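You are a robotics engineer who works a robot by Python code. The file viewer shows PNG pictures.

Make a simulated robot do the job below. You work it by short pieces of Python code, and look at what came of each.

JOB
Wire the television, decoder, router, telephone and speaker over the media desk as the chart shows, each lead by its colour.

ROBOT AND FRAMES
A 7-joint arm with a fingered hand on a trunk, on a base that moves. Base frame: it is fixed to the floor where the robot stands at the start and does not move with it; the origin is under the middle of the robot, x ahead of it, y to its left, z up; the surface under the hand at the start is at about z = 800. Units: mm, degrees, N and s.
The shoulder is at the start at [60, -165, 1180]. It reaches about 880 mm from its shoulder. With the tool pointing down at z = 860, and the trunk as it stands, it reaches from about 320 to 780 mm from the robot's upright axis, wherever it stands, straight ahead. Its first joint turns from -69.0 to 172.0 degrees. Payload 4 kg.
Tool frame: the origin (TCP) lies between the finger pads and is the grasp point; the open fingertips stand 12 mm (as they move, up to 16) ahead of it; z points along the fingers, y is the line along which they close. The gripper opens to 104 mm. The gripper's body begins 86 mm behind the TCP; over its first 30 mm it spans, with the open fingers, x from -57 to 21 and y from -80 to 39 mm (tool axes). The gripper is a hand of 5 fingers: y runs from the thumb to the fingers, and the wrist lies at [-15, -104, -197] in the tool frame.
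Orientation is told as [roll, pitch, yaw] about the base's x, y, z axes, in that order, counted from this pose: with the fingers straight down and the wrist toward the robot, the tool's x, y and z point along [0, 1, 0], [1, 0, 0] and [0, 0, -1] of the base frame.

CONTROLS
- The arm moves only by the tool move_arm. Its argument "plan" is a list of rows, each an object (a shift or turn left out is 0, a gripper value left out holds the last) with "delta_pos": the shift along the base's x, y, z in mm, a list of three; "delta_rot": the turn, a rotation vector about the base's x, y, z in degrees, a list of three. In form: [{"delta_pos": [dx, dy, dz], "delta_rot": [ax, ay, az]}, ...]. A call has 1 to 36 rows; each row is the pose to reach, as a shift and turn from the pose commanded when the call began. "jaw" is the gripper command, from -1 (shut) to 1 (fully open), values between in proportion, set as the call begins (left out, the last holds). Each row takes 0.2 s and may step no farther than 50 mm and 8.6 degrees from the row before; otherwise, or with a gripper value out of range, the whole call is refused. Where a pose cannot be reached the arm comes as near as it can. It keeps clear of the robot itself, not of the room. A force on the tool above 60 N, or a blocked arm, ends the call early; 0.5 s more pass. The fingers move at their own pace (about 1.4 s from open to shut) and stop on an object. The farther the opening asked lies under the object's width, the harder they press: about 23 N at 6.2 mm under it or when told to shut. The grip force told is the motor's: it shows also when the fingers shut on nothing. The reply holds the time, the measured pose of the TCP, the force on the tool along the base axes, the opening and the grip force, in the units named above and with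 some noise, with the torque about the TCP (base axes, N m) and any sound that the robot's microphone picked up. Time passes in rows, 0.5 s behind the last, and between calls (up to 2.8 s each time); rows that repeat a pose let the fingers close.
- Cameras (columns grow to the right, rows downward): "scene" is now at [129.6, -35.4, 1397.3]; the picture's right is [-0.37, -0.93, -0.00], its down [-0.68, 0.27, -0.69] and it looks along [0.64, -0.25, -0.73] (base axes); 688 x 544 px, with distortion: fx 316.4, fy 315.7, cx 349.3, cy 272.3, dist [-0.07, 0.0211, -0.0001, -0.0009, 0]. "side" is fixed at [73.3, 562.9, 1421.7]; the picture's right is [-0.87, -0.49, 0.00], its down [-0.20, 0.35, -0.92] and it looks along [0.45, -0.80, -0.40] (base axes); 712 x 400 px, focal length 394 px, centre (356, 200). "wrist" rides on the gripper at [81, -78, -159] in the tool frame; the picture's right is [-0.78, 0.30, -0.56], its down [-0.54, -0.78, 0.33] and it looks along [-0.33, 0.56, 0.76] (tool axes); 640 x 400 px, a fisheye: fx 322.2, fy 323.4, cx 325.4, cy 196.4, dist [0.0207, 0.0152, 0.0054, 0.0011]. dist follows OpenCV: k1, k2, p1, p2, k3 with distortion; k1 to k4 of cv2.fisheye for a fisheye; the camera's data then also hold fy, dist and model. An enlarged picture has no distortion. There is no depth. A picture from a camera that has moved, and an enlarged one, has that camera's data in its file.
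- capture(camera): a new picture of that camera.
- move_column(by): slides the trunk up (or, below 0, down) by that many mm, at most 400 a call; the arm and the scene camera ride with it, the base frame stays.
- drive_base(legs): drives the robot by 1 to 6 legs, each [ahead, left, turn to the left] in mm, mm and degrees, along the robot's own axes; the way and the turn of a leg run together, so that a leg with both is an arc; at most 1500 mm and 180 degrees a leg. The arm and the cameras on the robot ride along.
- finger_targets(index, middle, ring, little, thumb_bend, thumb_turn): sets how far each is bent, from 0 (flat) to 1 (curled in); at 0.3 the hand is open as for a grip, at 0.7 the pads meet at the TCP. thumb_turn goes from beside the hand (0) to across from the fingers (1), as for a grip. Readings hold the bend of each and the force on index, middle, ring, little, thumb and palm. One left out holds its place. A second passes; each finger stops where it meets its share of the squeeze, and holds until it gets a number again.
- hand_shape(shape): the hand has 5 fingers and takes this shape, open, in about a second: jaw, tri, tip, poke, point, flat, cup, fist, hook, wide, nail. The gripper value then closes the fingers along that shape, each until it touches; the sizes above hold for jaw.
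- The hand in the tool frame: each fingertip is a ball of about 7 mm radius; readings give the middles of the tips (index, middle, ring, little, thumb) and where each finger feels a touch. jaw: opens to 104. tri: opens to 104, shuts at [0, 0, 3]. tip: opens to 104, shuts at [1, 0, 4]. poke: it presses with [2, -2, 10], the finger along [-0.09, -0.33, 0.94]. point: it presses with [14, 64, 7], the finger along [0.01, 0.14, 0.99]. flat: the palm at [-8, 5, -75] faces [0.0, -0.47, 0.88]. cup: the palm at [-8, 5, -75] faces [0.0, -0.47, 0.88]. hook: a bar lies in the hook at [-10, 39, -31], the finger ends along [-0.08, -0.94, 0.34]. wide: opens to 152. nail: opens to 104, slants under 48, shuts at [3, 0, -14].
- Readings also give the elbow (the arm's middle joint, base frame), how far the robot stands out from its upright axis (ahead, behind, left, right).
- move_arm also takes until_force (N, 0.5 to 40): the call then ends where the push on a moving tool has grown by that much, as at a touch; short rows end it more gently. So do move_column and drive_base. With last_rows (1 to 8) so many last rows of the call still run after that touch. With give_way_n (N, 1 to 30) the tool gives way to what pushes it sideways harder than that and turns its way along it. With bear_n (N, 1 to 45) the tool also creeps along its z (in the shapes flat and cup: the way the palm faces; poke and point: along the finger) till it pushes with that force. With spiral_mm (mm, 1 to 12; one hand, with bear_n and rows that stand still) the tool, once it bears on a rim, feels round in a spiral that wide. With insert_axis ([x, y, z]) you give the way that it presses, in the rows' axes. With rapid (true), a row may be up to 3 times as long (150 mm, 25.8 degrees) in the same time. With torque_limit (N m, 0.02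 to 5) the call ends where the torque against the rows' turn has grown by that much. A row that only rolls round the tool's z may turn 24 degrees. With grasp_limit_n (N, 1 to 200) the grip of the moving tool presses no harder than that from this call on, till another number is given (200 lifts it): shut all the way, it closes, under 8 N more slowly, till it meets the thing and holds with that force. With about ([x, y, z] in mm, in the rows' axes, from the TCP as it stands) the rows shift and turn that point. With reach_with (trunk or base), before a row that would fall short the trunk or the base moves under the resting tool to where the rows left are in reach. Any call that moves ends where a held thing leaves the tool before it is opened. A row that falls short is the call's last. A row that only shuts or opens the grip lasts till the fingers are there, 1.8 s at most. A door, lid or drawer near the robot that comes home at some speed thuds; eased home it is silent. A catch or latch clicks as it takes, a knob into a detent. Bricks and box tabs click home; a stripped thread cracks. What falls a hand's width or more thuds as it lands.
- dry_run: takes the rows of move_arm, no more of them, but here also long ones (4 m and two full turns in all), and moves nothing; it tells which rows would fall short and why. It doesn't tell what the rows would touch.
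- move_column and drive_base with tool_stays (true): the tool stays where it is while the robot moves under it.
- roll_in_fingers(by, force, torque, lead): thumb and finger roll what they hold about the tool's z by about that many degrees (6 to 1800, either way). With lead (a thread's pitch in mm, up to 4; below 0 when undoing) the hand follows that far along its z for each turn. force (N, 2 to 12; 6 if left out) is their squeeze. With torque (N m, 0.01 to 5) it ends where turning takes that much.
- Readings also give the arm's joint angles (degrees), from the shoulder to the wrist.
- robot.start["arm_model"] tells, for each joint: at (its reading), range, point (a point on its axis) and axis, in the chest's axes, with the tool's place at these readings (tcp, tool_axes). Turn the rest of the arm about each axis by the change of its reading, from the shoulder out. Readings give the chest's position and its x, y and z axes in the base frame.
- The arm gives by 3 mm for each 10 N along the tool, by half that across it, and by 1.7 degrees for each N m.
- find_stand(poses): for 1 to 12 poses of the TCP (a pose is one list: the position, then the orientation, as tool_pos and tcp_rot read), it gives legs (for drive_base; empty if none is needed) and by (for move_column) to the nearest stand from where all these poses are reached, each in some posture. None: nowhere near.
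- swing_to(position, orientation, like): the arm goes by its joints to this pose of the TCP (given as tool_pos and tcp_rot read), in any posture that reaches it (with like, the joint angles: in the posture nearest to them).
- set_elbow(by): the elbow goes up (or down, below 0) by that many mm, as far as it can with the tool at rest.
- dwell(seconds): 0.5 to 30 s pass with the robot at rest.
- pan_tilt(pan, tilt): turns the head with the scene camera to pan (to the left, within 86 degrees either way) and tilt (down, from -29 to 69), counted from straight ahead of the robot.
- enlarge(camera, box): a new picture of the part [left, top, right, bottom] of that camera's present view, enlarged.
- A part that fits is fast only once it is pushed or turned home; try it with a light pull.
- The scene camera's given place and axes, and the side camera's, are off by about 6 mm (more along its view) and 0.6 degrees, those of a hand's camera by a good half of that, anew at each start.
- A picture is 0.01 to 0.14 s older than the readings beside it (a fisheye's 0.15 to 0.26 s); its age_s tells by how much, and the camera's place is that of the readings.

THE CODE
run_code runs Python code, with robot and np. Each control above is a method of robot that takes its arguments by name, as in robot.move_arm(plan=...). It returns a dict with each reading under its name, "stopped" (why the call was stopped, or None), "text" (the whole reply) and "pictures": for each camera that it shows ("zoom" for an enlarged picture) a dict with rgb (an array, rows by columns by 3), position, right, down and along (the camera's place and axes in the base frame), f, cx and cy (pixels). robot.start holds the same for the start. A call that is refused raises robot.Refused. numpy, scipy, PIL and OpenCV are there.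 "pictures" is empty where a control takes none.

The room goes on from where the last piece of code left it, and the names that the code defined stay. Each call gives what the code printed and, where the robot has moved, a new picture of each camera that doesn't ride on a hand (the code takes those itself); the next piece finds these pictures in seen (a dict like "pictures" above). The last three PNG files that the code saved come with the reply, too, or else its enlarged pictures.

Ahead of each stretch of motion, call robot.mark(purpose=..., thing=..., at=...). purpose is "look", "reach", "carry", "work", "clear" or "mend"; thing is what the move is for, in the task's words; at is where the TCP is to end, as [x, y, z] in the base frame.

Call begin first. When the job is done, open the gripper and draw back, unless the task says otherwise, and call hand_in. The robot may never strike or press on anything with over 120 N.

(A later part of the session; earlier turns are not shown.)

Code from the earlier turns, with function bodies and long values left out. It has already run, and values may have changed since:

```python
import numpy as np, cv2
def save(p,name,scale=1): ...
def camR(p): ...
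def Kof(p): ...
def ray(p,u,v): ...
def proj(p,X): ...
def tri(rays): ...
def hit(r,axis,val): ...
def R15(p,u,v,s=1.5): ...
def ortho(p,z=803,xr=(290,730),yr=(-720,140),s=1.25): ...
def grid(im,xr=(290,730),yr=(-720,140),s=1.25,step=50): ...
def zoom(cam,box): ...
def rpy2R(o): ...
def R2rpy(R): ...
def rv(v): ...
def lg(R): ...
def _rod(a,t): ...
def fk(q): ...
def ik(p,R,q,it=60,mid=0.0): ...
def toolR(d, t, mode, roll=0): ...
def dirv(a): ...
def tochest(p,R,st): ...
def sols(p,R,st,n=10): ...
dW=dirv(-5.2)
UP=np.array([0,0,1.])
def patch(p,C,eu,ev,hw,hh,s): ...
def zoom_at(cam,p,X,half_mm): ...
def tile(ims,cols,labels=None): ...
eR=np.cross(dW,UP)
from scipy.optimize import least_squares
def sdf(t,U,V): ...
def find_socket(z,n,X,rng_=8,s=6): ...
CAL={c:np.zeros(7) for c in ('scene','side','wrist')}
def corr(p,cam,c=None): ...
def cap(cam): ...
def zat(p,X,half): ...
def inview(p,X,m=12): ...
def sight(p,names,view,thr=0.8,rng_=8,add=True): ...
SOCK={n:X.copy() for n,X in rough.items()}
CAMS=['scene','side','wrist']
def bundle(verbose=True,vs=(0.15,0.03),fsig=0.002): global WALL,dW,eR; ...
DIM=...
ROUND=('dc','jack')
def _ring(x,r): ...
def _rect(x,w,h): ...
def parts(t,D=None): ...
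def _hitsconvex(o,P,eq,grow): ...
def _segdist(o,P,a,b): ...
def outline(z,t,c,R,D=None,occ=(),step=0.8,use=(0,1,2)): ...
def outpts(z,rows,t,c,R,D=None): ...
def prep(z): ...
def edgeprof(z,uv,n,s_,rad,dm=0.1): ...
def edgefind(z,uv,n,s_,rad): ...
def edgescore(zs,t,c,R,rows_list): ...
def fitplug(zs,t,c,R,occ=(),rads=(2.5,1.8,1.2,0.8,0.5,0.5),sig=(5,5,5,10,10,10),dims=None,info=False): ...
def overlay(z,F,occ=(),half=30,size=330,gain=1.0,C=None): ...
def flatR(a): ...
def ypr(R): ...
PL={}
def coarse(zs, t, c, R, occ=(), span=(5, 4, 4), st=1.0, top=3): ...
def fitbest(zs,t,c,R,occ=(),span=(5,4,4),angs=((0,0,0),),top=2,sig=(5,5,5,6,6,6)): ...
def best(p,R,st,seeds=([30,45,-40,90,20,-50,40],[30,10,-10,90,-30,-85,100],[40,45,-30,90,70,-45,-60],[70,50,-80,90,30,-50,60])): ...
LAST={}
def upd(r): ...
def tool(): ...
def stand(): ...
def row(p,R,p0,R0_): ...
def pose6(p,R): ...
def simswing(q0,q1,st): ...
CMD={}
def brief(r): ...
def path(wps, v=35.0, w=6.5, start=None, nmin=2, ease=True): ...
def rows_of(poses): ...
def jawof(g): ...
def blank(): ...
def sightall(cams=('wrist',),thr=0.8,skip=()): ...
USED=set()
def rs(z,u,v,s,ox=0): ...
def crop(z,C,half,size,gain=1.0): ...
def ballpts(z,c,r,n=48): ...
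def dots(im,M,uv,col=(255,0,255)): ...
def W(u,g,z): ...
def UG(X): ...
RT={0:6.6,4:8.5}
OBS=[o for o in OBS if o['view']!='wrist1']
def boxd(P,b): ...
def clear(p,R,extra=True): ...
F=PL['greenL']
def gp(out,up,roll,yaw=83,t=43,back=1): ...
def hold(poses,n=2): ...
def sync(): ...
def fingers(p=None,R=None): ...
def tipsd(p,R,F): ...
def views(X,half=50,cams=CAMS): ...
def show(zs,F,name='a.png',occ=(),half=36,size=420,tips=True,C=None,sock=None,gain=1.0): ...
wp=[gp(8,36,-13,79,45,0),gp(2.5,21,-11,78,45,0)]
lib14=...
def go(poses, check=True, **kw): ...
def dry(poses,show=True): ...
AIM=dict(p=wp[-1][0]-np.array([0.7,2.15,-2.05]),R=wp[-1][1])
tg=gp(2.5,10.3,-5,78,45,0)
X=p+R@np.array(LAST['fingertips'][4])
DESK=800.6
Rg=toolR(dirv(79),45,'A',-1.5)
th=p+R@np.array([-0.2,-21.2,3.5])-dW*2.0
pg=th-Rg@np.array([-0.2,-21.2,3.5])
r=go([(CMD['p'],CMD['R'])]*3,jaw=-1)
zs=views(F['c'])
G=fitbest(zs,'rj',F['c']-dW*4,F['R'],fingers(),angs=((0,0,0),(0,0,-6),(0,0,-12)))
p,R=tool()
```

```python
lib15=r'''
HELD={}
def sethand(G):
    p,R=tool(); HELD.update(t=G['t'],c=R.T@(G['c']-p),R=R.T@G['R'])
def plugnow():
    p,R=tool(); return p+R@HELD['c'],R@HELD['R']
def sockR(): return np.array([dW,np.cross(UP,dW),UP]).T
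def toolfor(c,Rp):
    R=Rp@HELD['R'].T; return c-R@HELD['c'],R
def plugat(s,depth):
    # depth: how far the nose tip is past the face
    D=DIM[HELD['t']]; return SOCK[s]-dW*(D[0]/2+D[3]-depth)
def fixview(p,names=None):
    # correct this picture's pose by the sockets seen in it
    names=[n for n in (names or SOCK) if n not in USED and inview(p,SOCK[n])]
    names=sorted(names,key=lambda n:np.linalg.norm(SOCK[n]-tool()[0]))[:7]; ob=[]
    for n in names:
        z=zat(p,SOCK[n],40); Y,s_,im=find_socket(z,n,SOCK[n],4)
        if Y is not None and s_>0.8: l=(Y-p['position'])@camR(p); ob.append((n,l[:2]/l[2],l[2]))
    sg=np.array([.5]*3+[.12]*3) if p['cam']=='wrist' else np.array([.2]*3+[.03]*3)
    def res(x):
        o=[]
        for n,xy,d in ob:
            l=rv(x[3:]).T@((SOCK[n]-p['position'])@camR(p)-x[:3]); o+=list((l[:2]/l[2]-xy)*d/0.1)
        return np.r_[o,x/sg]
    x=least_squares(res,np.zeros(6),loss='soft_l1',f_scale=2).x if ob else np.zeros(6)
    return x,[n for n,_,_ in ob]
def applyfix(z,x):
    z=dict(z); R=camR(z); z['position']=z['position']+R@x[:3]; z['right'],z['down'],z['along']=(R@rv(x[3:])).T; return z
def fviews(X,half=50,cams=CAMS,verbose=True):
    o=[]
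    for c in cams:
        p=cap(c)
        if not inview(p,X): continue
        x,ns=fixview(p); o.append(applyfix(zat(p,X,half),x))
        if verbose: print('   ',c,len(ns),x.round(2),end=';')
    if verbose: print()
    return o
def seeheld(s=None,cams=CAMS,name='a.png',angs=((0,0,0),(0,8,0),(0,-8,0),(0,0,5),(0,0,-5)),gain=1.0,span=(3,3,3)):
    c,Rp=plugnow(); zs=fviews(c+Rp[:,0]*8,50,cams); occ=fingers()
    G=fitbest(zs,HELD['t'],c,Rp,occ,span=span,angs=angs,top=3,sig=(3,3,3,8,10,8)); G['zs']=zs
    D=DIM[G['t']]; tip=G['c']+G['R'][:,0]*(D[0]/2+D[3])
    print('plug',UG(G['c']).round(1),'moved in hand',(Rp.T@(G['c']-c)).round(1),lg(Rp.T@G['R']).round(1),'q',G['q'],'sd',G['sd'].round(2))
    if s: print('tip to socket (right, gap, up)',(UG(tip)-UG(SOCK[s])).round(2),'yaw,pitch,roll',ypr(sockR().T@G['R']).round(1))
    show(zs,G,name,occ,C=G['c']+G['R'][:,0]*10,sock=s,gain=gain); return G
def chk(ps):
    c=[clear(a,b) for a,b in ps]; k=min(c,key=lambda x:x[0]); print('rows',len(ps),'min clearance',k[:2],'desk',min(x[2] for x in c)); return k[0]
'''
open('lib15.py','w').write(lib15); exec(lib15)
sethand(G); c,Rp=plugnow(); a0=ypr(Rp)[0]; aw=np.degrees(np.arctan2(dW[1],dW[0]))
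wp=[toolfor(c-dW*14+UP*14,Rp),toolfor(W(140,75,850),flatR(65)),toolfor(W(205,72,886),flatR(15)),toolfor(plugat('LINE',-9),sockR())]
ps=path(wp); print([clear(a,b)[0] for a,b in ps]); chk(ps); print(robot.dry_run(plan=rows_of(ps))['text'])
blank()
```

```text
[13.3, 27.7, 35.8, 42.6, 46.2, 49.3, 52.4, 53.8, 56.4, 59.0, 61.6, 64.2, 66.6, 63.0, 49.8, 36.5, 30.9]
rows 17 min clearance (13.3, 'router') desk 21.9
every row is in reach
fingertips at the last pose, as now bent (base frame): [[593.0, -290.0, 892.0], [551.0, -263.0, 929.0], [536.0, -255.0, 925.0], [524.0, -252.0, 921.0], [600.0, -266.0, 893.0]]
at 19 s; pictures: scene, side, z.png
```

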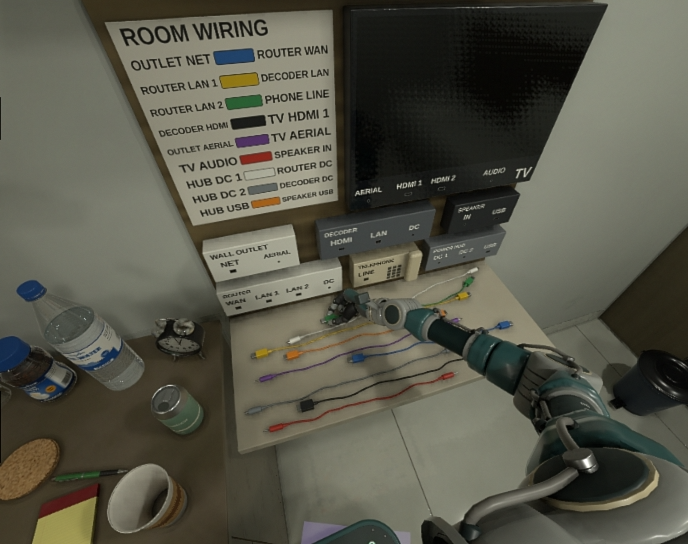

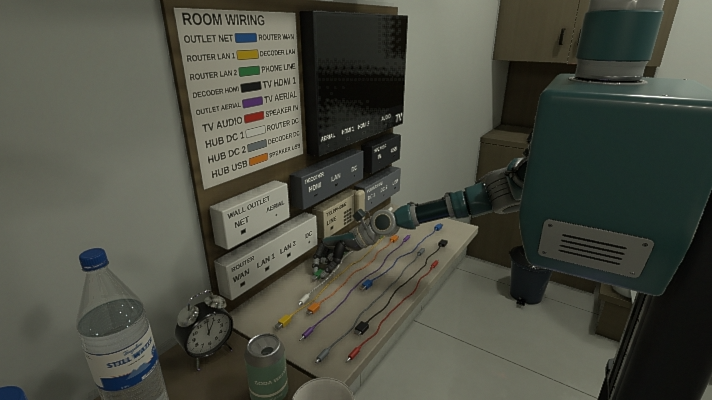

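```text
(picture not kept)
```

```python
r=go(hold(ps,3)); print(LAST['finger forces'],LAST['fingertips'][0],LAST['fingertips'][4])
G=seeheld('LINE')
```

```text
t 24.1 pos [593.5, -279.5, 894.6] rot [43.2, 0.2, -105.8] F [0.7, 0.7, -0.4] gap 11.6 grip 9.8 q [17, 12, -18, 90, -37, -91, 133]  
    err to target [ 0.3 -1.2  0.3] [-0.1  0.2 -0. ] bias [ 0.3 -1.2  0.3] [-0.1  0.2 -0. ]
[9.3, 0.1, 0.0, 0.1, 9.2, 0.0] [1.6, 12.2, 4.1] [0.6, -14.1, 3.1]
    scene 4 [-0.02  0.01  0.07 -0.   -0.01  0.  ];    side 5 [-0.03  0.01 -0.    0.   -0.    0.  ];    wrist 3 [-0.59 -1.97  0.82  0.12 -0.06  0.01];
plug [226.7  35.6 889.2] moved in hand [-0.   1.9 -0.5] [ 1.   1.3 -3.4] q [0.89, 0.82] sd [0.11 0.14 0.17 1.69 0.36 0.36]
tip to socket (right, gap, up) [ 0.91  8.68 -0.93] yaw,pitch,roll [-3.4 -1.5  0.9]
at 24 s; pictures: scene, side, a.png
```

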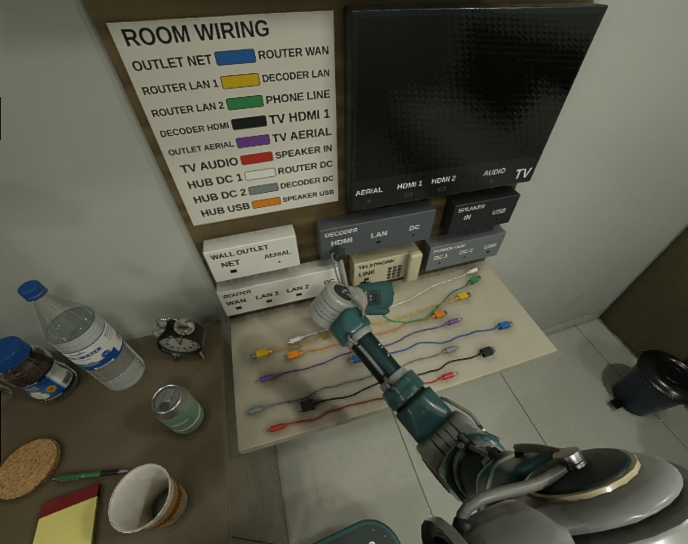

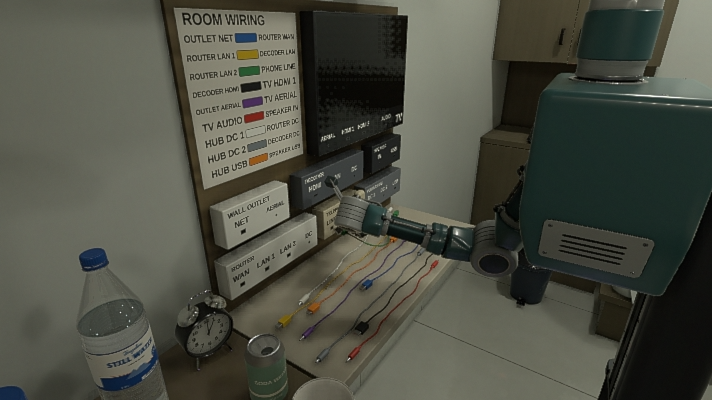

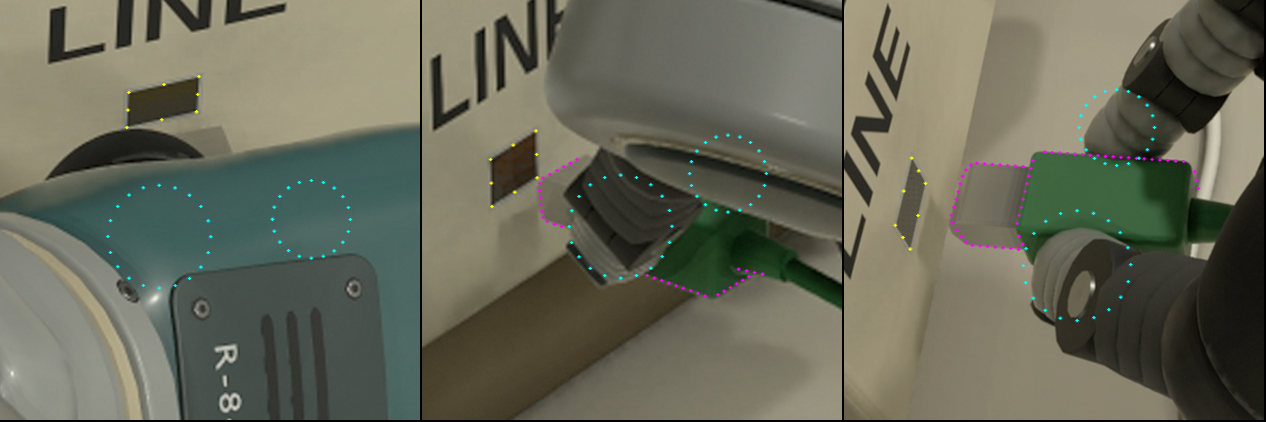

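```python
sightall(('wrist',),thr=0.75); bundle()
G=seeheld('LINE',cams=('side','wrist'))
```

```text
wrist sockets 4
scene [-0.545  2.344 -2.574  0.048  0.057 -0.217 -0.   ] +- [0.71 0.64 1.03 0.05 0.06 0.07]
side [-0.705  3.646 -0.538 -0.08   0.064 -0.004  0.   ] +- [1.47 0.82 1.85 0.04 0.08 0.06]
wrist [-1.36   1.294 -3.209 -0.437  0.207  0.15   0.   ] +- [0.28 0.31 0.53 0.05 0.06 0.09]
yaw -4.75 wall 651.51 rows [ 889.33 1014.29 1134.25] +- [0.1  0.43 0.48] WAN [657.8  48.9 889.3] [0.56 0.4  0.49]
   scene0 19 rms 0.02 [-0.01  0.01  0.01 -0.   -0.01  0.  ]
   scene1 19 rms 0.03 [-0.03 -0.01 -0.09  0.01 -0.   -0.  ]
   scene4 19 rms 0.02 [ 0.01  0.02  0.03 -0.01 -0.    0.  ]
   scene7 17 rms 0.02 [ 0.    0.01  0.05 -0.01 -0.    0.  ]
   side0 19 rms 0.03 [-0.  0. -0. -0. -0.  0.]
   wrist0 11 rms 0.01 [-0.08 -0.05 -0.02 -0.01 -0.01 -0.01]
   wrist3 12 rms 0.02 [ 0.37 -0.37  0.33  0.04  0.14 -0.01]
   wrist6 4 rms 0.02 [-0.32  0.56 -0.27 -0.04 -0.11  0.04]
   wrist8 4 rms 0.01 [-0.19 -0.72  0.05  0.08 -0.04 -0.01]
    side 5 [-0.03  0.01 -0.    0.   -0.    0.  ];    wrist 5 [-0.19 -0.72  0.05  0.09 -0.04 -0.01];
plug [226.1  35.5 889.1] moved in hand [ 0.1  2.8 -0.6] [ 0.8  1.3 -3.4] q [0.9, 0.86] sd [0.11 0.13 0.15 1.49 0.36 0.34]
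tip to socket (right, gap, up) [ 0.94  8.59 -0.91] yaw,pitch,roll [-3.5 -1.5  0.6]
at 24 s; pictures: a.png
```

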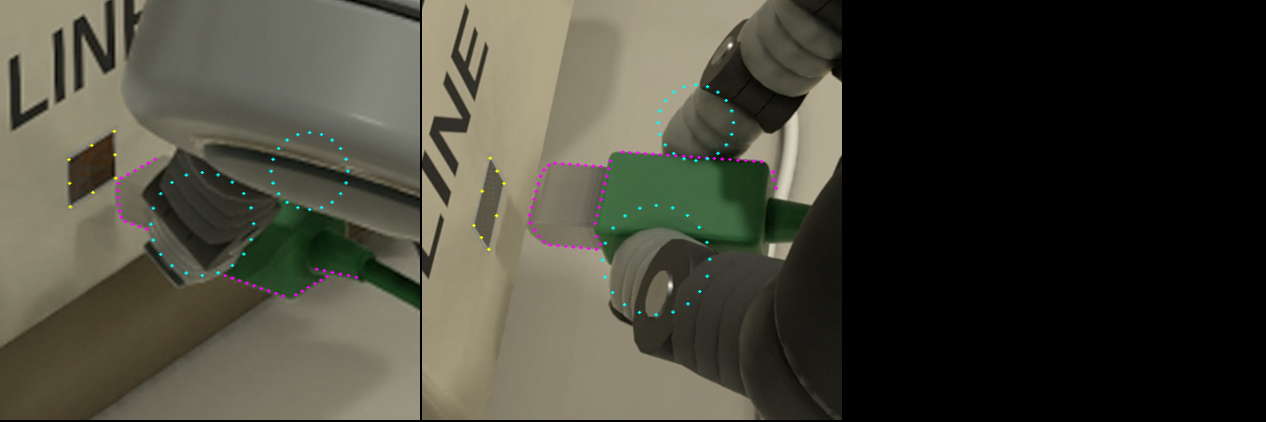

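```python
o6=[o for o in OBS if o['view']=='wrist6'][0]; cc=CAL['wrist'][:6]+np.array([-0.32,0.56,-0.27,-0.04,-0.11,0.04])
pc=o6['pos']+o6['R']@cc[:3]; Rc=o6['R']@rv(cc[3:]); pt=np.array([570.7,-182.85,867.95]); Rt=rpy2R([38.1,15.0,0.0])
MOUNT=dict(p=Rt.T@(pc-pt),R=Rt.T@Rc); print(MOUNT['p'])
lib16=r'''
VT={}
def rtool(): return np.array(LAST['tool_pos'],float),rpy2R(LAST['tcp_rot'])
def tool():
    if VT.get('t')==LAST['time']: return VT['p'].copy(),VT['R'].copy()
    return rtool()
def setvt(z):
    R=camR(z)@MOUNT['R'].T; VT.update(t=LAST['time'],p=z['position']-R@MOUNT['p'],R=R)
def fviews(X,half=50,cams=CAMS,verbose=True):
    o=[]
    for c in cams:
        p=cap(c); x,ns=fixview(p)
        if c=='wrist': setvt(applyfix(p,x))
        if verbose: print('   ',c,len(ns),x.round(2),end=';')
        if inview(p,X): o.append(applyfix(zat(p,X,half),x))
    if verbose: print(' seen-read',(tool()[0]-rtool()[0]).round(1),'seen-aim',(tool()[0]-AIM['p']).round(1))
    return o
def seeheld(s=None,cams=CAMS,name='a.png',angs=((0,0,0),(0,8,0),(0,-8,0),(0,0,5),(0,0,-5)),gain=1.0,span=(3,3,3),sig=(3,3,3,8,10,8)):
    c,Rp=plugnow(); zs=fviews(c+Rp[:,0]*8,50,cams); occ=fingers(); c,Rp=plugnow()
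    G=fitbest(zs,HELD['t'],c,Rp,occ,span=span,angs=angs,top=3,sig=sig); G['zs']=zs
    D=DIM[G['t']]; tip=G['c']+G['R'][:,0]*(D[0]/2+D[3])
    print('plug',UG(G['c']).round(1),'moved in hand',(Rp.T@(G['c']-c)).round(1),lg(Rp.T@G['R']).round(1),'q',G['q'],'sd',G['sd'].round(2))
    if s: print('tip to socket (right, gap, up)',(UG(tip)-UG(SOCK[s])).round(2),'yaw,pitch,roll',ypr(sockR().T@G['R']).round(1))
    show(zs,G,name,occ,C=G['c']+G['R'][:,0]*10,sock=s,gain=gain); return G
def alignR(Rp):
    if HELD['t'] not in ROUND: return sockR()
    a=np.cross(Rp[:,0],dW); return rv(a/np.linalg.norm(a)*np.degrees(np.arcsin(np.linalg.norm(a))))@Rp
'''
open('lib16.py','w').write(lib16); exec(lib16)
G=seeheld('LINE',cams=('side','wrist')); sethand(G); print(HELD['c'])
robot.mark(purpose='work',thing='green lead, plug into telephone LINE',at=toolfor(plugat('LINE',13),sockR())[0].round().tolist())
sync(); go(hold(path([toolfor(plugat('LINE',-2),sockR())],v=4,w=2),2))
G=seeheld('LINE',cams=('side','wrist'),name='b.png')
```

```text
[  83.72062601  -81.62218602 -160.03265352]
    side 5 [-0.03  0.01 -0.01  0.   -0.    0.  ];    wrist 5 [-0.19 -0.72  0.05  0.09 -0.04 -0.01]; seen-read [-1.3  2.4 -1.5] seen-aim [-0.9  1.3 -1.2]
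plug [226.2  35.4 889.1] moved in hand [1.6 0.4 0.9] [-0.5  1.6 -3.2] q [0.83, 0.81] sd [0.11 0.13 0.19 1.64 0.38 0.33]
tip to socket (right, gap, up) [ 0.99  8.5  -1.08] yaw,pitch,roll [-3.3 -1.8 -0.9]
[-0.7678424  -1.5099641   4.77662953]
t 25.6 pos [599.6, -280.9, 895.0] rot [44.9, 1.5, -102.7] F [0.7, -0.4, -0.3] gap 11.6 grip 10.5 q [16, 14, -18, 91, -35, -86, 132]  
    err to target [ 1.1 -2.5  1.8] [ 0.3 -0.1 -0.1] bias [ 0.1 -1.2  0.6] [ 0.1  0.1 -0.3]
    side 4 [-0.02  0.01 -0.01 -0.   -0.    0.01];    wrist 3 [-0.74  2.63 -1.43 -0.04  0.07  0.03]; seen-read [-1.2  2.2 -1.8] seen-aim [-1.   1.  -1.2]
plug [226.9  29.  889.6] moved in hand [-0.   0.1  0.3] [ 1.7 -0.9  0.5] q [0.78, 0.82] sd [0.11 0.12 0.15 1.54 0.38 0.4 ]
tip to socket (right, gap, up) [0.01 2.08 0.76] yaw,pitch,roll [0.4 1.1 1.8]
at 26 s; pictures: scene, side, a.png, b.png
```

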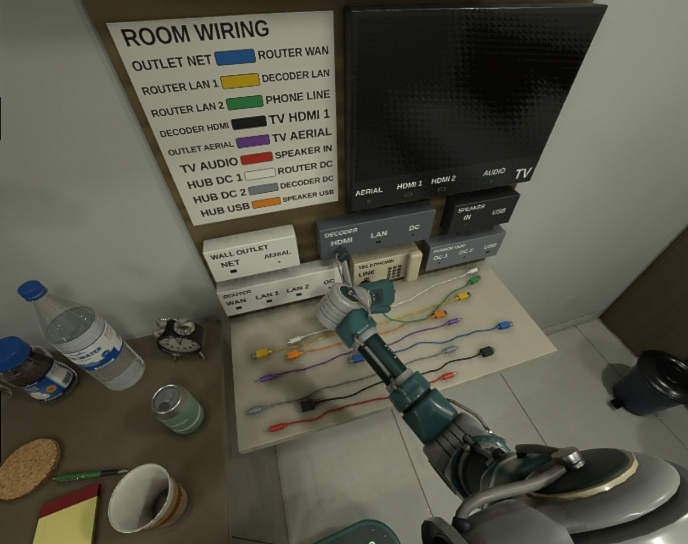

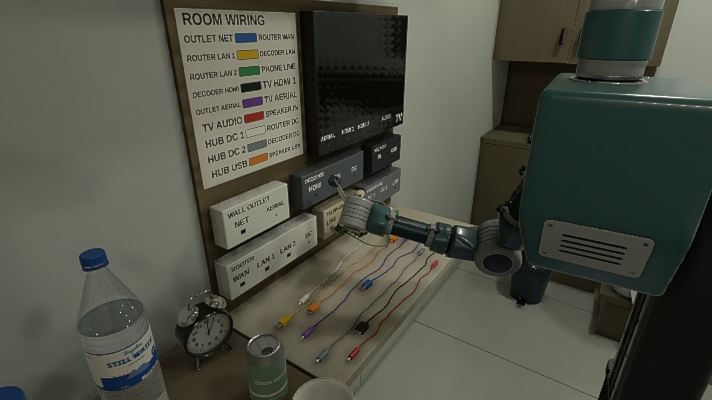

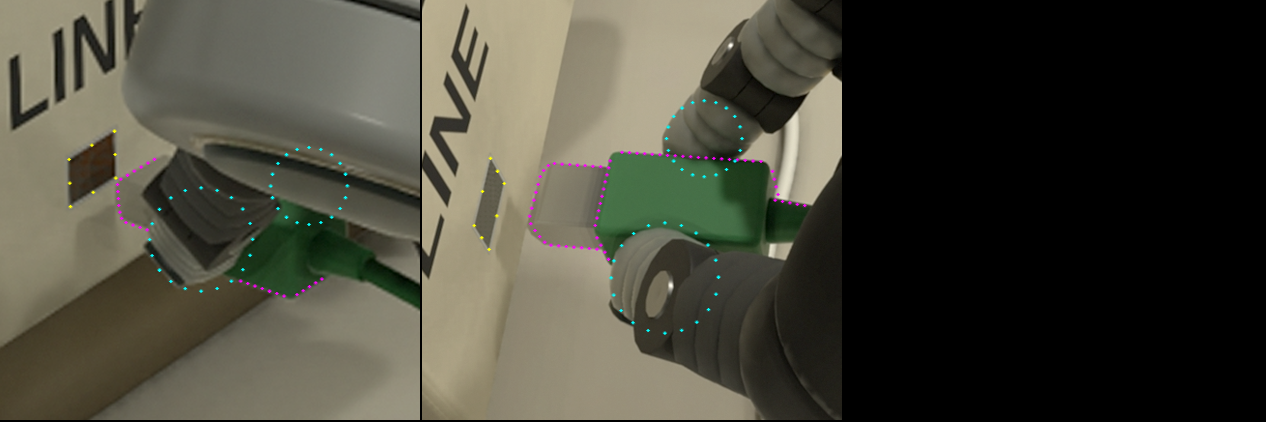

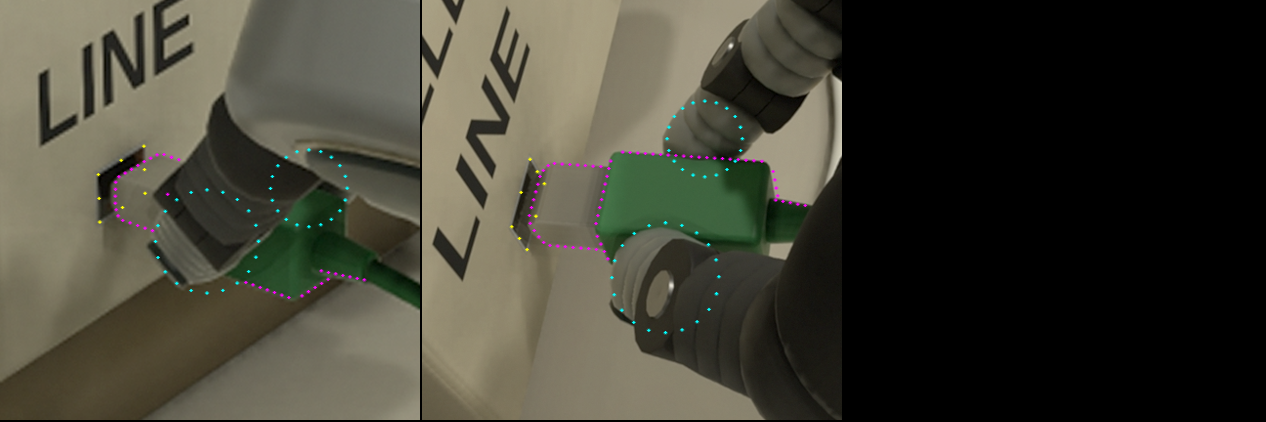

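```python
for fn in ('lib15.py',):
    src=open(fn).read().replace("sg=np.array([.5]*3+[.12]*3)","sg=np.array([1.5]*3+[.12]*3)"); open(fn,'w').write(src)
exec(open('lib15.py').read()); exec(open('lib16.py').read())
HELD.update(t='rj'); sethand(G)
p,R=sync()
ps=[(p+dW*d-UP*0.5,R) for d in (1.5,4,6.5,9)]
r=go(hold(ps,2),until_force=4); print(LAST['finger forces'],LAST['fingertips'][0],LAST['fingertips'][4])
G=seeheld('LINE',cams=('side','wrist'))
```

```text
t 27.2 pos [606.8, -279.8, 893.7] rot [45.0, 1.4, -102.6] F [-1.0, 0.3, -1.8] gap 11.2 grip 18.5 q [17, 13, -18, 89, -35, -86, 132] STOP stopped in row 5: the force on the tool changed by as much as was asked; the commanded pose now lies on the row's line, as far along as the tool got
    err to target [-1.8  1.8 -0.8] [-0.1 -0.1  0.1] bias [0. 0. 0.] [0. 0. 0.]
[16.7, 0.0, 0.0, 0.0, 16.6, 0.1] [1.6, 12.2, 4.1] [0.0, -14.0, 2.5]
    side 4 [-0.02  0.01 -0.01 -0.   -0.    0.01];    wrist 3 [-0.33  1.05 -0.22 -0.01 -0.01 -0.01]; seen-read [-0.9  1.4 -0.7] seen-aim [-0.9  1.4 -0.7]
plug [226.4  21.9 889.8] moved in hand [ 1.1 -2.4  2.4] [-4.8 -4.   1.6] q [0.47, 0.61] sd [0.11 0.18 0.26 2.19 0.89 0.57]
tip to socket (right, gap, up) [-1.3  -4.96  2.91] yaw,pitch,roll [ 2.   5.1 -3.4]
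at 27 s; pictures: scene, side, a.png
```

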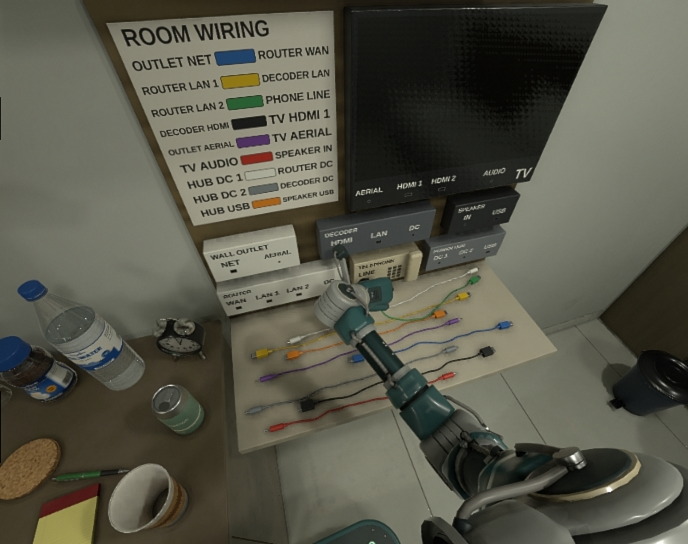

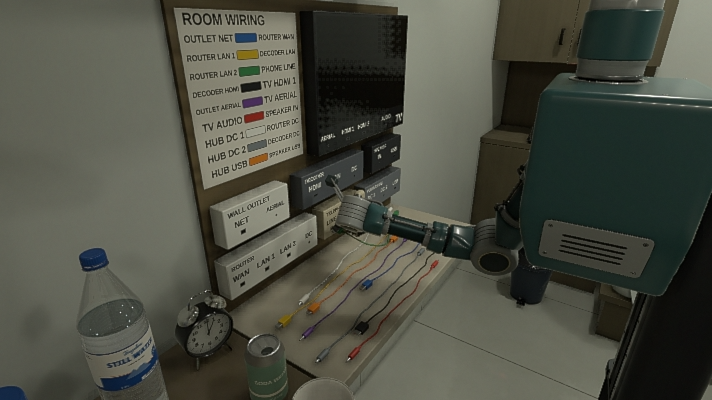

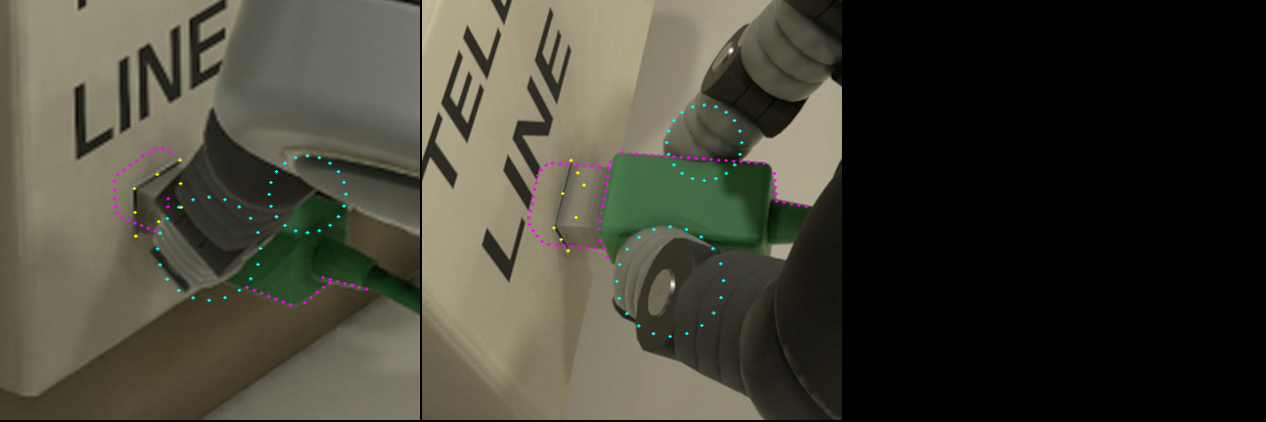

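```python
src=open('lib7.py').read().replace("        for a,b,rad in occ:","        ok&=((c+P@R.T)@dW<WALL-0.6)|((c+P@R.T)[:,2]<850)\n        for a,b,rad in occ:")
open('lib7.py','w').write(src); exec(src); exec(open('lib8.py').read())
p,R=sync()
ps=[(p+dW*d-UP*0.3,R) for d in (2,4,6,8,10,12)]
r=go(hold(ps,2),until_force=14); print(LAST['finger forces'],LAST['fingertips'][0],LAST['fingertips'][4]); print(r['text'][:200])
G=seeheld('LINE',cams=('side','wrist'),span=(5,2,2),angs=((0,0,0),))
```

```text
t 29.2 pos [615.0, -281.6, 895.6] rot [44.7, 1.4, -102.8] F [-9.7, 2.1, 3.1] gap 11.2 grip 22.7 q [19, 13, -18, 87, -35, -85, 132]  
    err to target [-2.8 -2.2  2.9] [ 0.2  0.2 -0.1] bias [-3.8 -0.8  2.2] [ 0.1  0.3 -0.2]
[20.7, 0.0, 0.1, 0.0, 22.5, 0.0] [1.6, 12.2, 4.1] [-0.6, -13.0, 3.1]
time: 29.2
tool_pos: [615.0, -281.6, 895.6]
tcp_rot: [44.7, 1.4, -102.8]
contact_force: [-9.7, 2.1, 3.1]
mean force: [-10.04, 2.19, 2.5]
ft_torque: [-0.03, -0.01, 0.03]
finger_gap: 11.2
finger_force: 
    side 4 [-0.02  0.01 -0.02 -0.   -0.    0.01];    wrist 3 [-0.3   0.03 -0.7  -0.05 -0.01  0.01]; seen-read [-1.7  1.8 -2.5] seen-aim [-5.5  1.  -0.3]
plug [227.4  16.1 889.4] moved in hand [-0.6 -2.6  1.8] [-2.4 -2.   3.6] q [0.96, 0.84] sd [0.12 0.2  0.31 2.97 1.37 0.84]
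tip to socket (right, gap, up) [ -1.2  -10.77   1.54] yaw,pitch,roll [ 3.9  3.  -1. ]
at 29 s; pictures: scene, side, a.png
```

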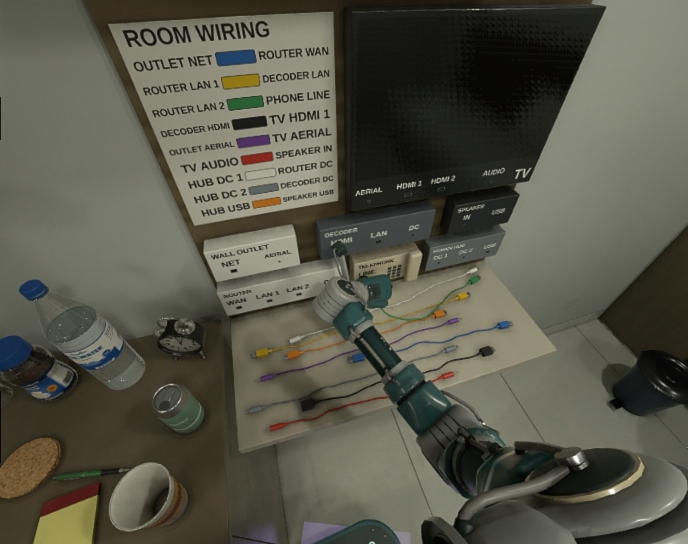

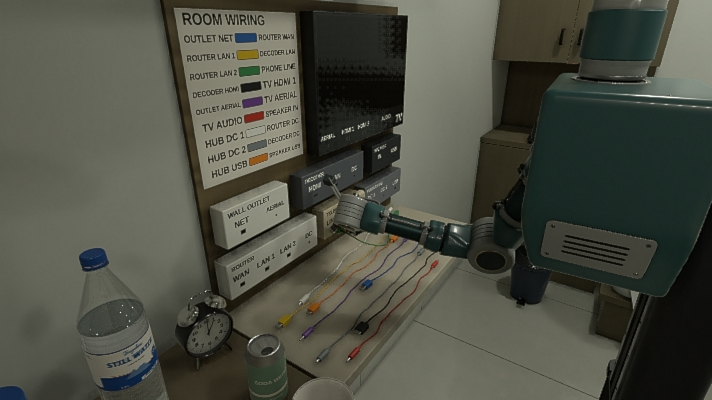

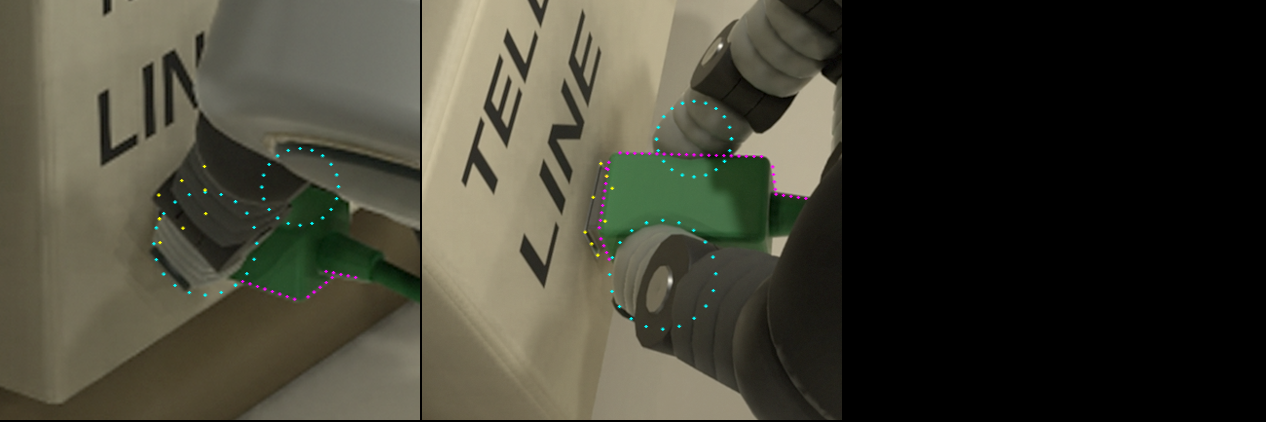

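```python
CMD.update(AIM); p,R=AIM['p'].copy(),AIM['R'].copy()
ps=[(p+dW*d-eR*0.7+UP*0.4,R) for d in (1.5,3,4.5)]
r=go(hold(ps,2),until_force=9); print(LAST['finger forces'],LAST['fingertips'][0],LAST['fingertips'][4]); print(r['text'][:200])
G=seeheld('LINE',cams=('side','wrist'),span=(5,2,2),angs=((0,0,0),))
```

```text
t 30.3 pos [617.7, -280.2, 895.6] rot [44.6, 1.4, -102.9] F [-14.0, 3.2, 2.7] gap 11.0 grip 23.5 q [19, 12, -18, 86, -35, -85, 132]  
    heard snap
    err to target [-5.6  0.3  1.8] [ 0.1  0.4 -0.3] bias [-5.6  0.3  1.8] [ 0.1  0.4 -0.3]
[20.5, 0.1, 0.0, 0.0, 22.9, 0.1] [1.6, 12.2, 4.1] [-0.6, -13.0, 3.1]
time: 30.3
tool_pos: [617.7, -280.2, 895.6]
tcp_rot: [44.6, 1.4, -102.9]
contact_force: [-14.0, 3.2, 2.7]
mean force: [-13.81, 2.74, 2.72]
ft_torque: [0.05, 0.03, -0.01]
finger_gap: 11.0
finger_force:
    side 4 [-0.02  0.01 -0.02 -0.   -0.    0.01];    wrist 2 [ 1.32  1.69 -1.7   0.01  0.01 -0.  ]; seen-read [-1.9  1.  -2. ] seen-aim [-7.5  1.3 -0.2]
plug [226.7  13.9 890. ] moved in hand [-0.7 -2.8  1.9] [-2.9 -0.6  2.6] q [0.96, 0.82] sd [0.21 0.22 0.37 3.84 1.67 0.97]
tip to socket (right, gap, up) [ -1.33 -13.06   1.39] yaw,pitch,roll [ 2.8  1.5 -1.4]
at 30 s; pictures: scene, side, a.png
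```

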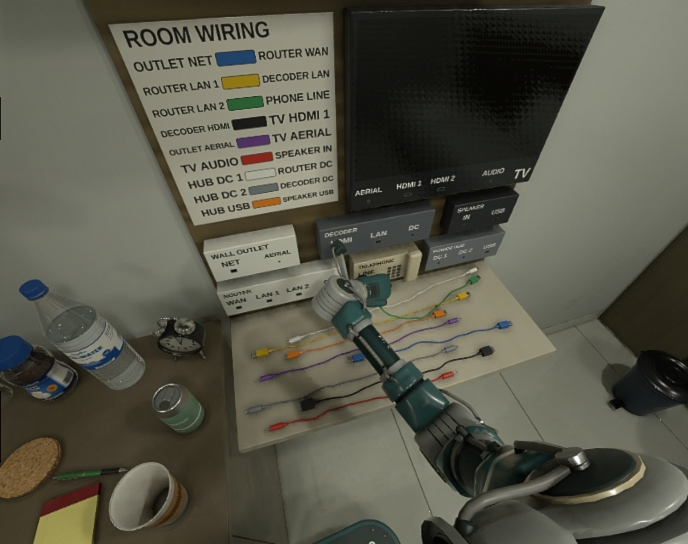

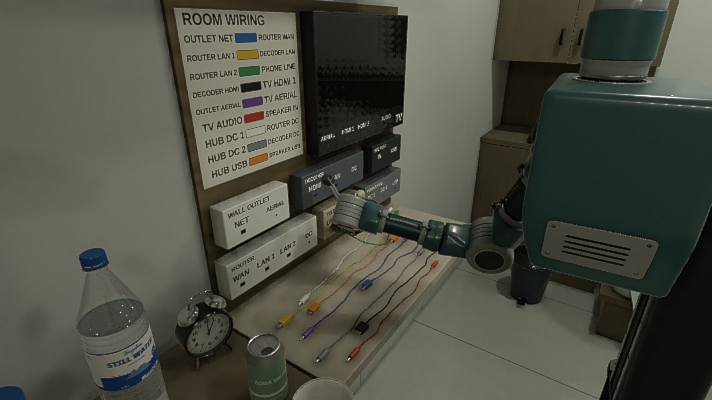

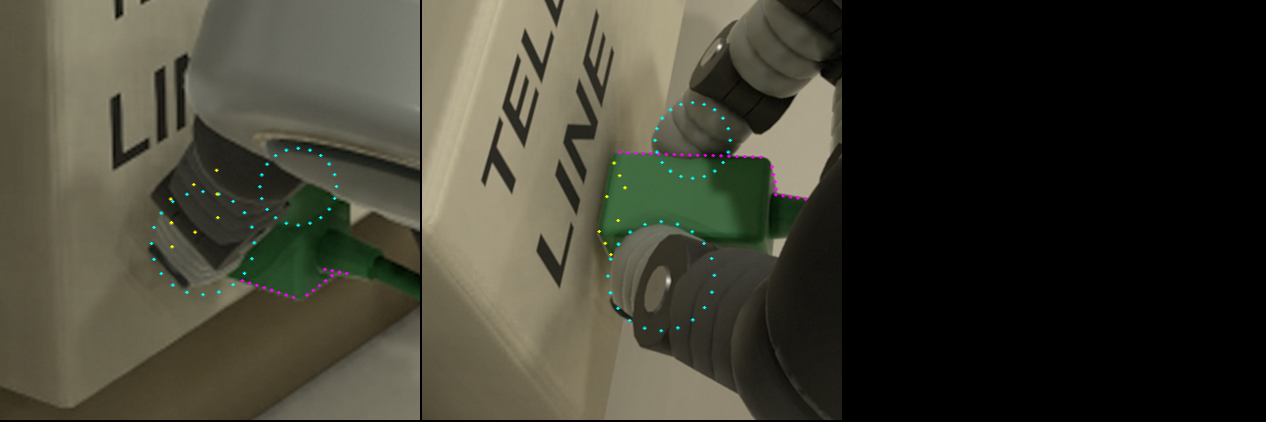

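```python
p,R=AIM['p'].copy(),AIM['R'].copy(); CMD.update(AIM)
ps=[(p-dW*d,R) for d in (3.5,6.5,8.3)]
r=go(hold(ps,2)); print(LAST['mean force'],LAST['finger forces'])
G=seeheld('LINE',cams=('side','wrist'),span=(5,2,2),angs=((0,0,0),))
sc=cap('scene'); Z=zat(sc,W(400,100,800),330); save(Z,'b.png',1.4)
```

```text
t 31.8 pos [614.4, -280.6, 893.5] rot [45.0, 1.4, -102.5] F [0.4, 1.4, -2.0] gap 10.6 grip 23.8 q [18, 13, -17, 88, -35, -85, 132]  
    err to target [-0.6 -0.8 -0.3] [-0.  -0.   0.1] bias [-0.6 -0.8 -0.3] [-0.  -0.   0.1]
[-0.45, 0.73, -0.59] [20.3, 0.1, 0.1, 0.0, 21.3, 0.1]
    side 4 [-0.02  0.01 -0.02 -0.   -0.    0.01];    wrist 2 [ 0.2   0.06 -1.33 -0.02  0.02  0.04]; seen-read [-0.6  2.  -0.2] seen-aim [-1.3  1.2 -0.5]
plug [225.9  13.8 889.9] moved in hand [ 1.3 -2.4  2.1] [-0.4 -0.2 -0.3] q [0.97, 0.85] sd [0.18 0.22 0.39 3.28 1.42 0.91]
tip to socket (right, gap, up) [ -0.9  -13.15   1.15] yaw,pitch,roll [0.2 1.2 1.1]
at 32 s; pictures: scene, side, a.png, b.png
```

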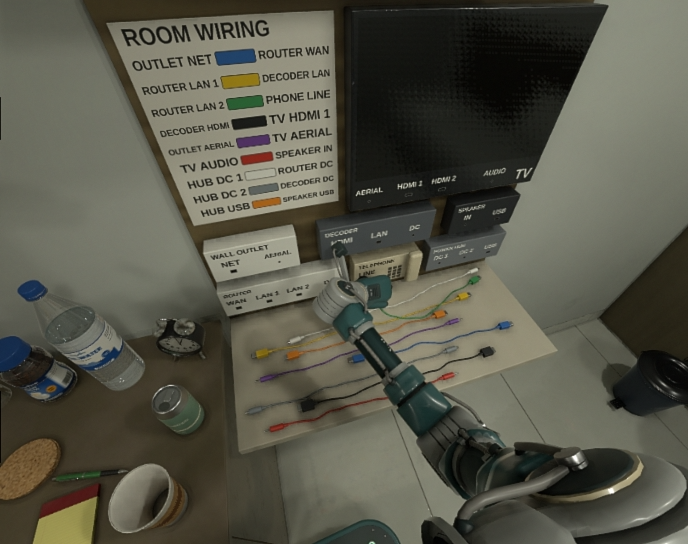

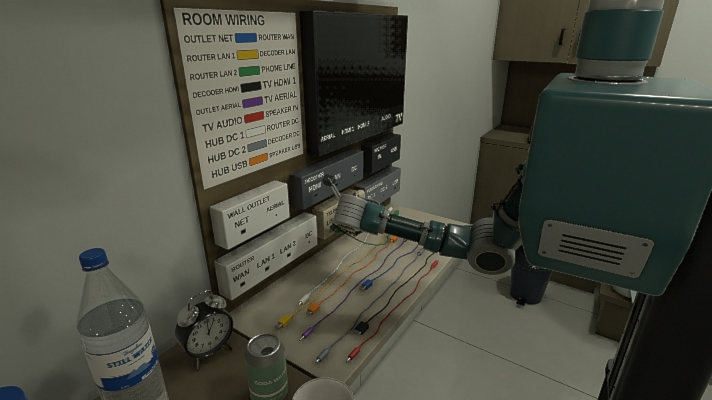

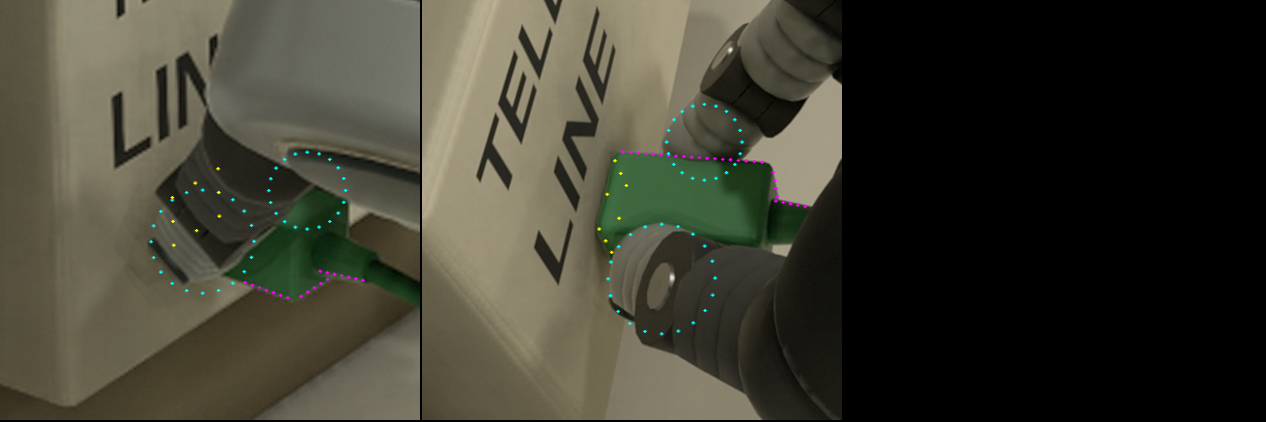

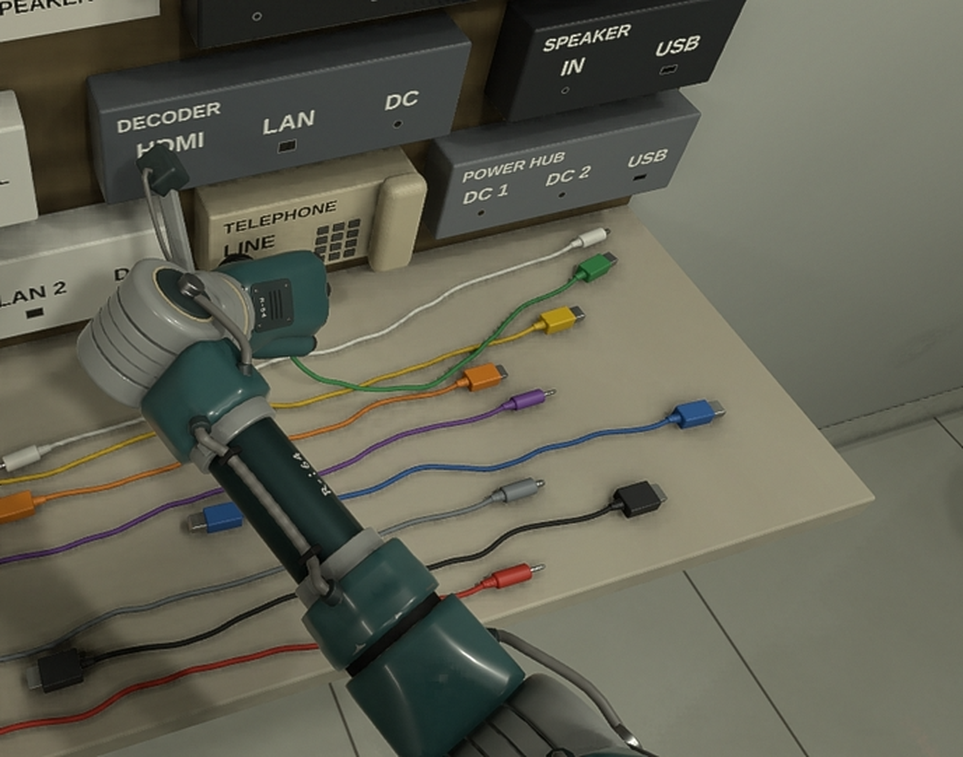

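```python
p,R=AIM['p'].copy(),AIM['R'].copy()
r=go(hold([(p-dW*2.6,R)],2)); print(LAST['mean force'])
G=seeheld('LINE',cams=('side','wrist'),span=(5,2,2),angs=((0,0,0),))
lib17=r'''
def seeplug(n,cams=('scene','side'),c=None,yaw=None,span=(4,4,3),angs=((0,0,0),(0,0,7),(0,0,-7)),name=None,occ=(),fix=True,sig=(5,5,5,4,4,8),gain=1.0):
    F=PL[n]; c=F['c'] if c is None else np.array(c,float); R=F['R'] if yaw is None else flatR(yaw)
    zs=fviews(c,55,cams) if fix else views(c,55,cams)
    if occ=='f': occ=fingers()
    F=fitbest(zs,F['t'],c,R,occ,span=span,angs=angs,top=3,sig=sig); F['zs']=zs; PL[n]=F
    print(n,'u,gap,z',UG(F['c']).round(1),'ypr',ypr(F['R']).round(1),'desk %.1f'%(F['c'][2]-F['D'][2]/2),F['q'],'sd',F['sd'].round(2))
    if name: show(zs,F,name,occ,tips=len(occ)>0,gain=gain)
    return F
def topview(z,C,half=60,s=4,h=2,F=None):
    C=np.array([C[0],C[1],DESKV+h]); im=np.ascontiguousarray(patch(z,C,eR,-dW,half,half,s)); im=(255*(im/255.)**0.75).astype(np.uint8); u0,g0,_=UG(C)
    for u in range(int(np.ceil((u0-half)/10))*10,int(u0+half),10):
        for g in range(int(np.ceil((g0-half)/10))*10,int(g0+half),10):
            cv2.circle(im,(int(round((u-u0+half)*s)),int(round((g-g0+half)*s))),1,(255,0,0) if (u%50==0 and g%50==0) else (255,255,0),-1)
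            if u%50==0 and g%50==0: cv2.putText(im,'%d,%d'%(u,g),(int((u-u0+half)*s)+3,int((g-g0+half)*s)-3),0,0.38,(255,255,255),1)
    return im
DESKV=799.5
'''
open('lib17.py','w').write(lib17); exec(lib17)
F=seeplug('whiteL',c=PL['whiteL']['c']+[-2,0,2.5])
z=zat(cap('scene'),F['c'],110); save(topview(z,F['c'],70,5),'b.png')
```

```text
t 32.5 pos [613.9, -280.6, 893.9] rot [45.0, 1.4, -102.4] F [4.8, 1.2, -0.6] gap 9.9 grip 22.6 q [18, 13, -17, 88, -35, -85, 132]  
    err to target [ 1.5 -1.   0.1] [-0.  -0.   0.2] bias [ 1.5 -1.   0.1] [-0.  -0.   0.2]
[5.5, 0.52, -0.86]
    side 4 [-0.02  0.01 -0.02 -0.   -0.    0.01];    wrist 3 [-0.6  -0.02 -1.04  0.09  0.06  0.01]; seen-read [-0.9  1.7 -0.8] seen-aim [ 0.5  0.7 -0.7]
plug [226.1  13.7 889.8] moved in hand [ 2.2 -2.2  2.2] [-0.1  0.2 -0.8] q [0.97, 0.87] sd [0.17 0.22 0.4  3.14 1.5  0.95]
tip to socket (right, gap, up) [ -0.56 -13.26   0.91] yaw,pitch,roll [-0.3  1.   1.5]
    scene 4 [ 0.    0.02  0.06 -0.01 -0.01  0.  ];    side 4 [-0.02  0.01 -0.02 -0.   -0.    0.01]; seen-read [-0.9  1.7 -0.8] seen-aim [ 0.5  0.7 -0.7]
whiteL u,gap,z [ 12.5  75.2 806.1] ypr [93.6 -0.1 -0. ] desk 799.6 [0.8, 0.89] sd [0.12 0.13 0.19 0.01 0.56 0.41]
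at 33 s; pictures: scene, side, a.png, b.png
```

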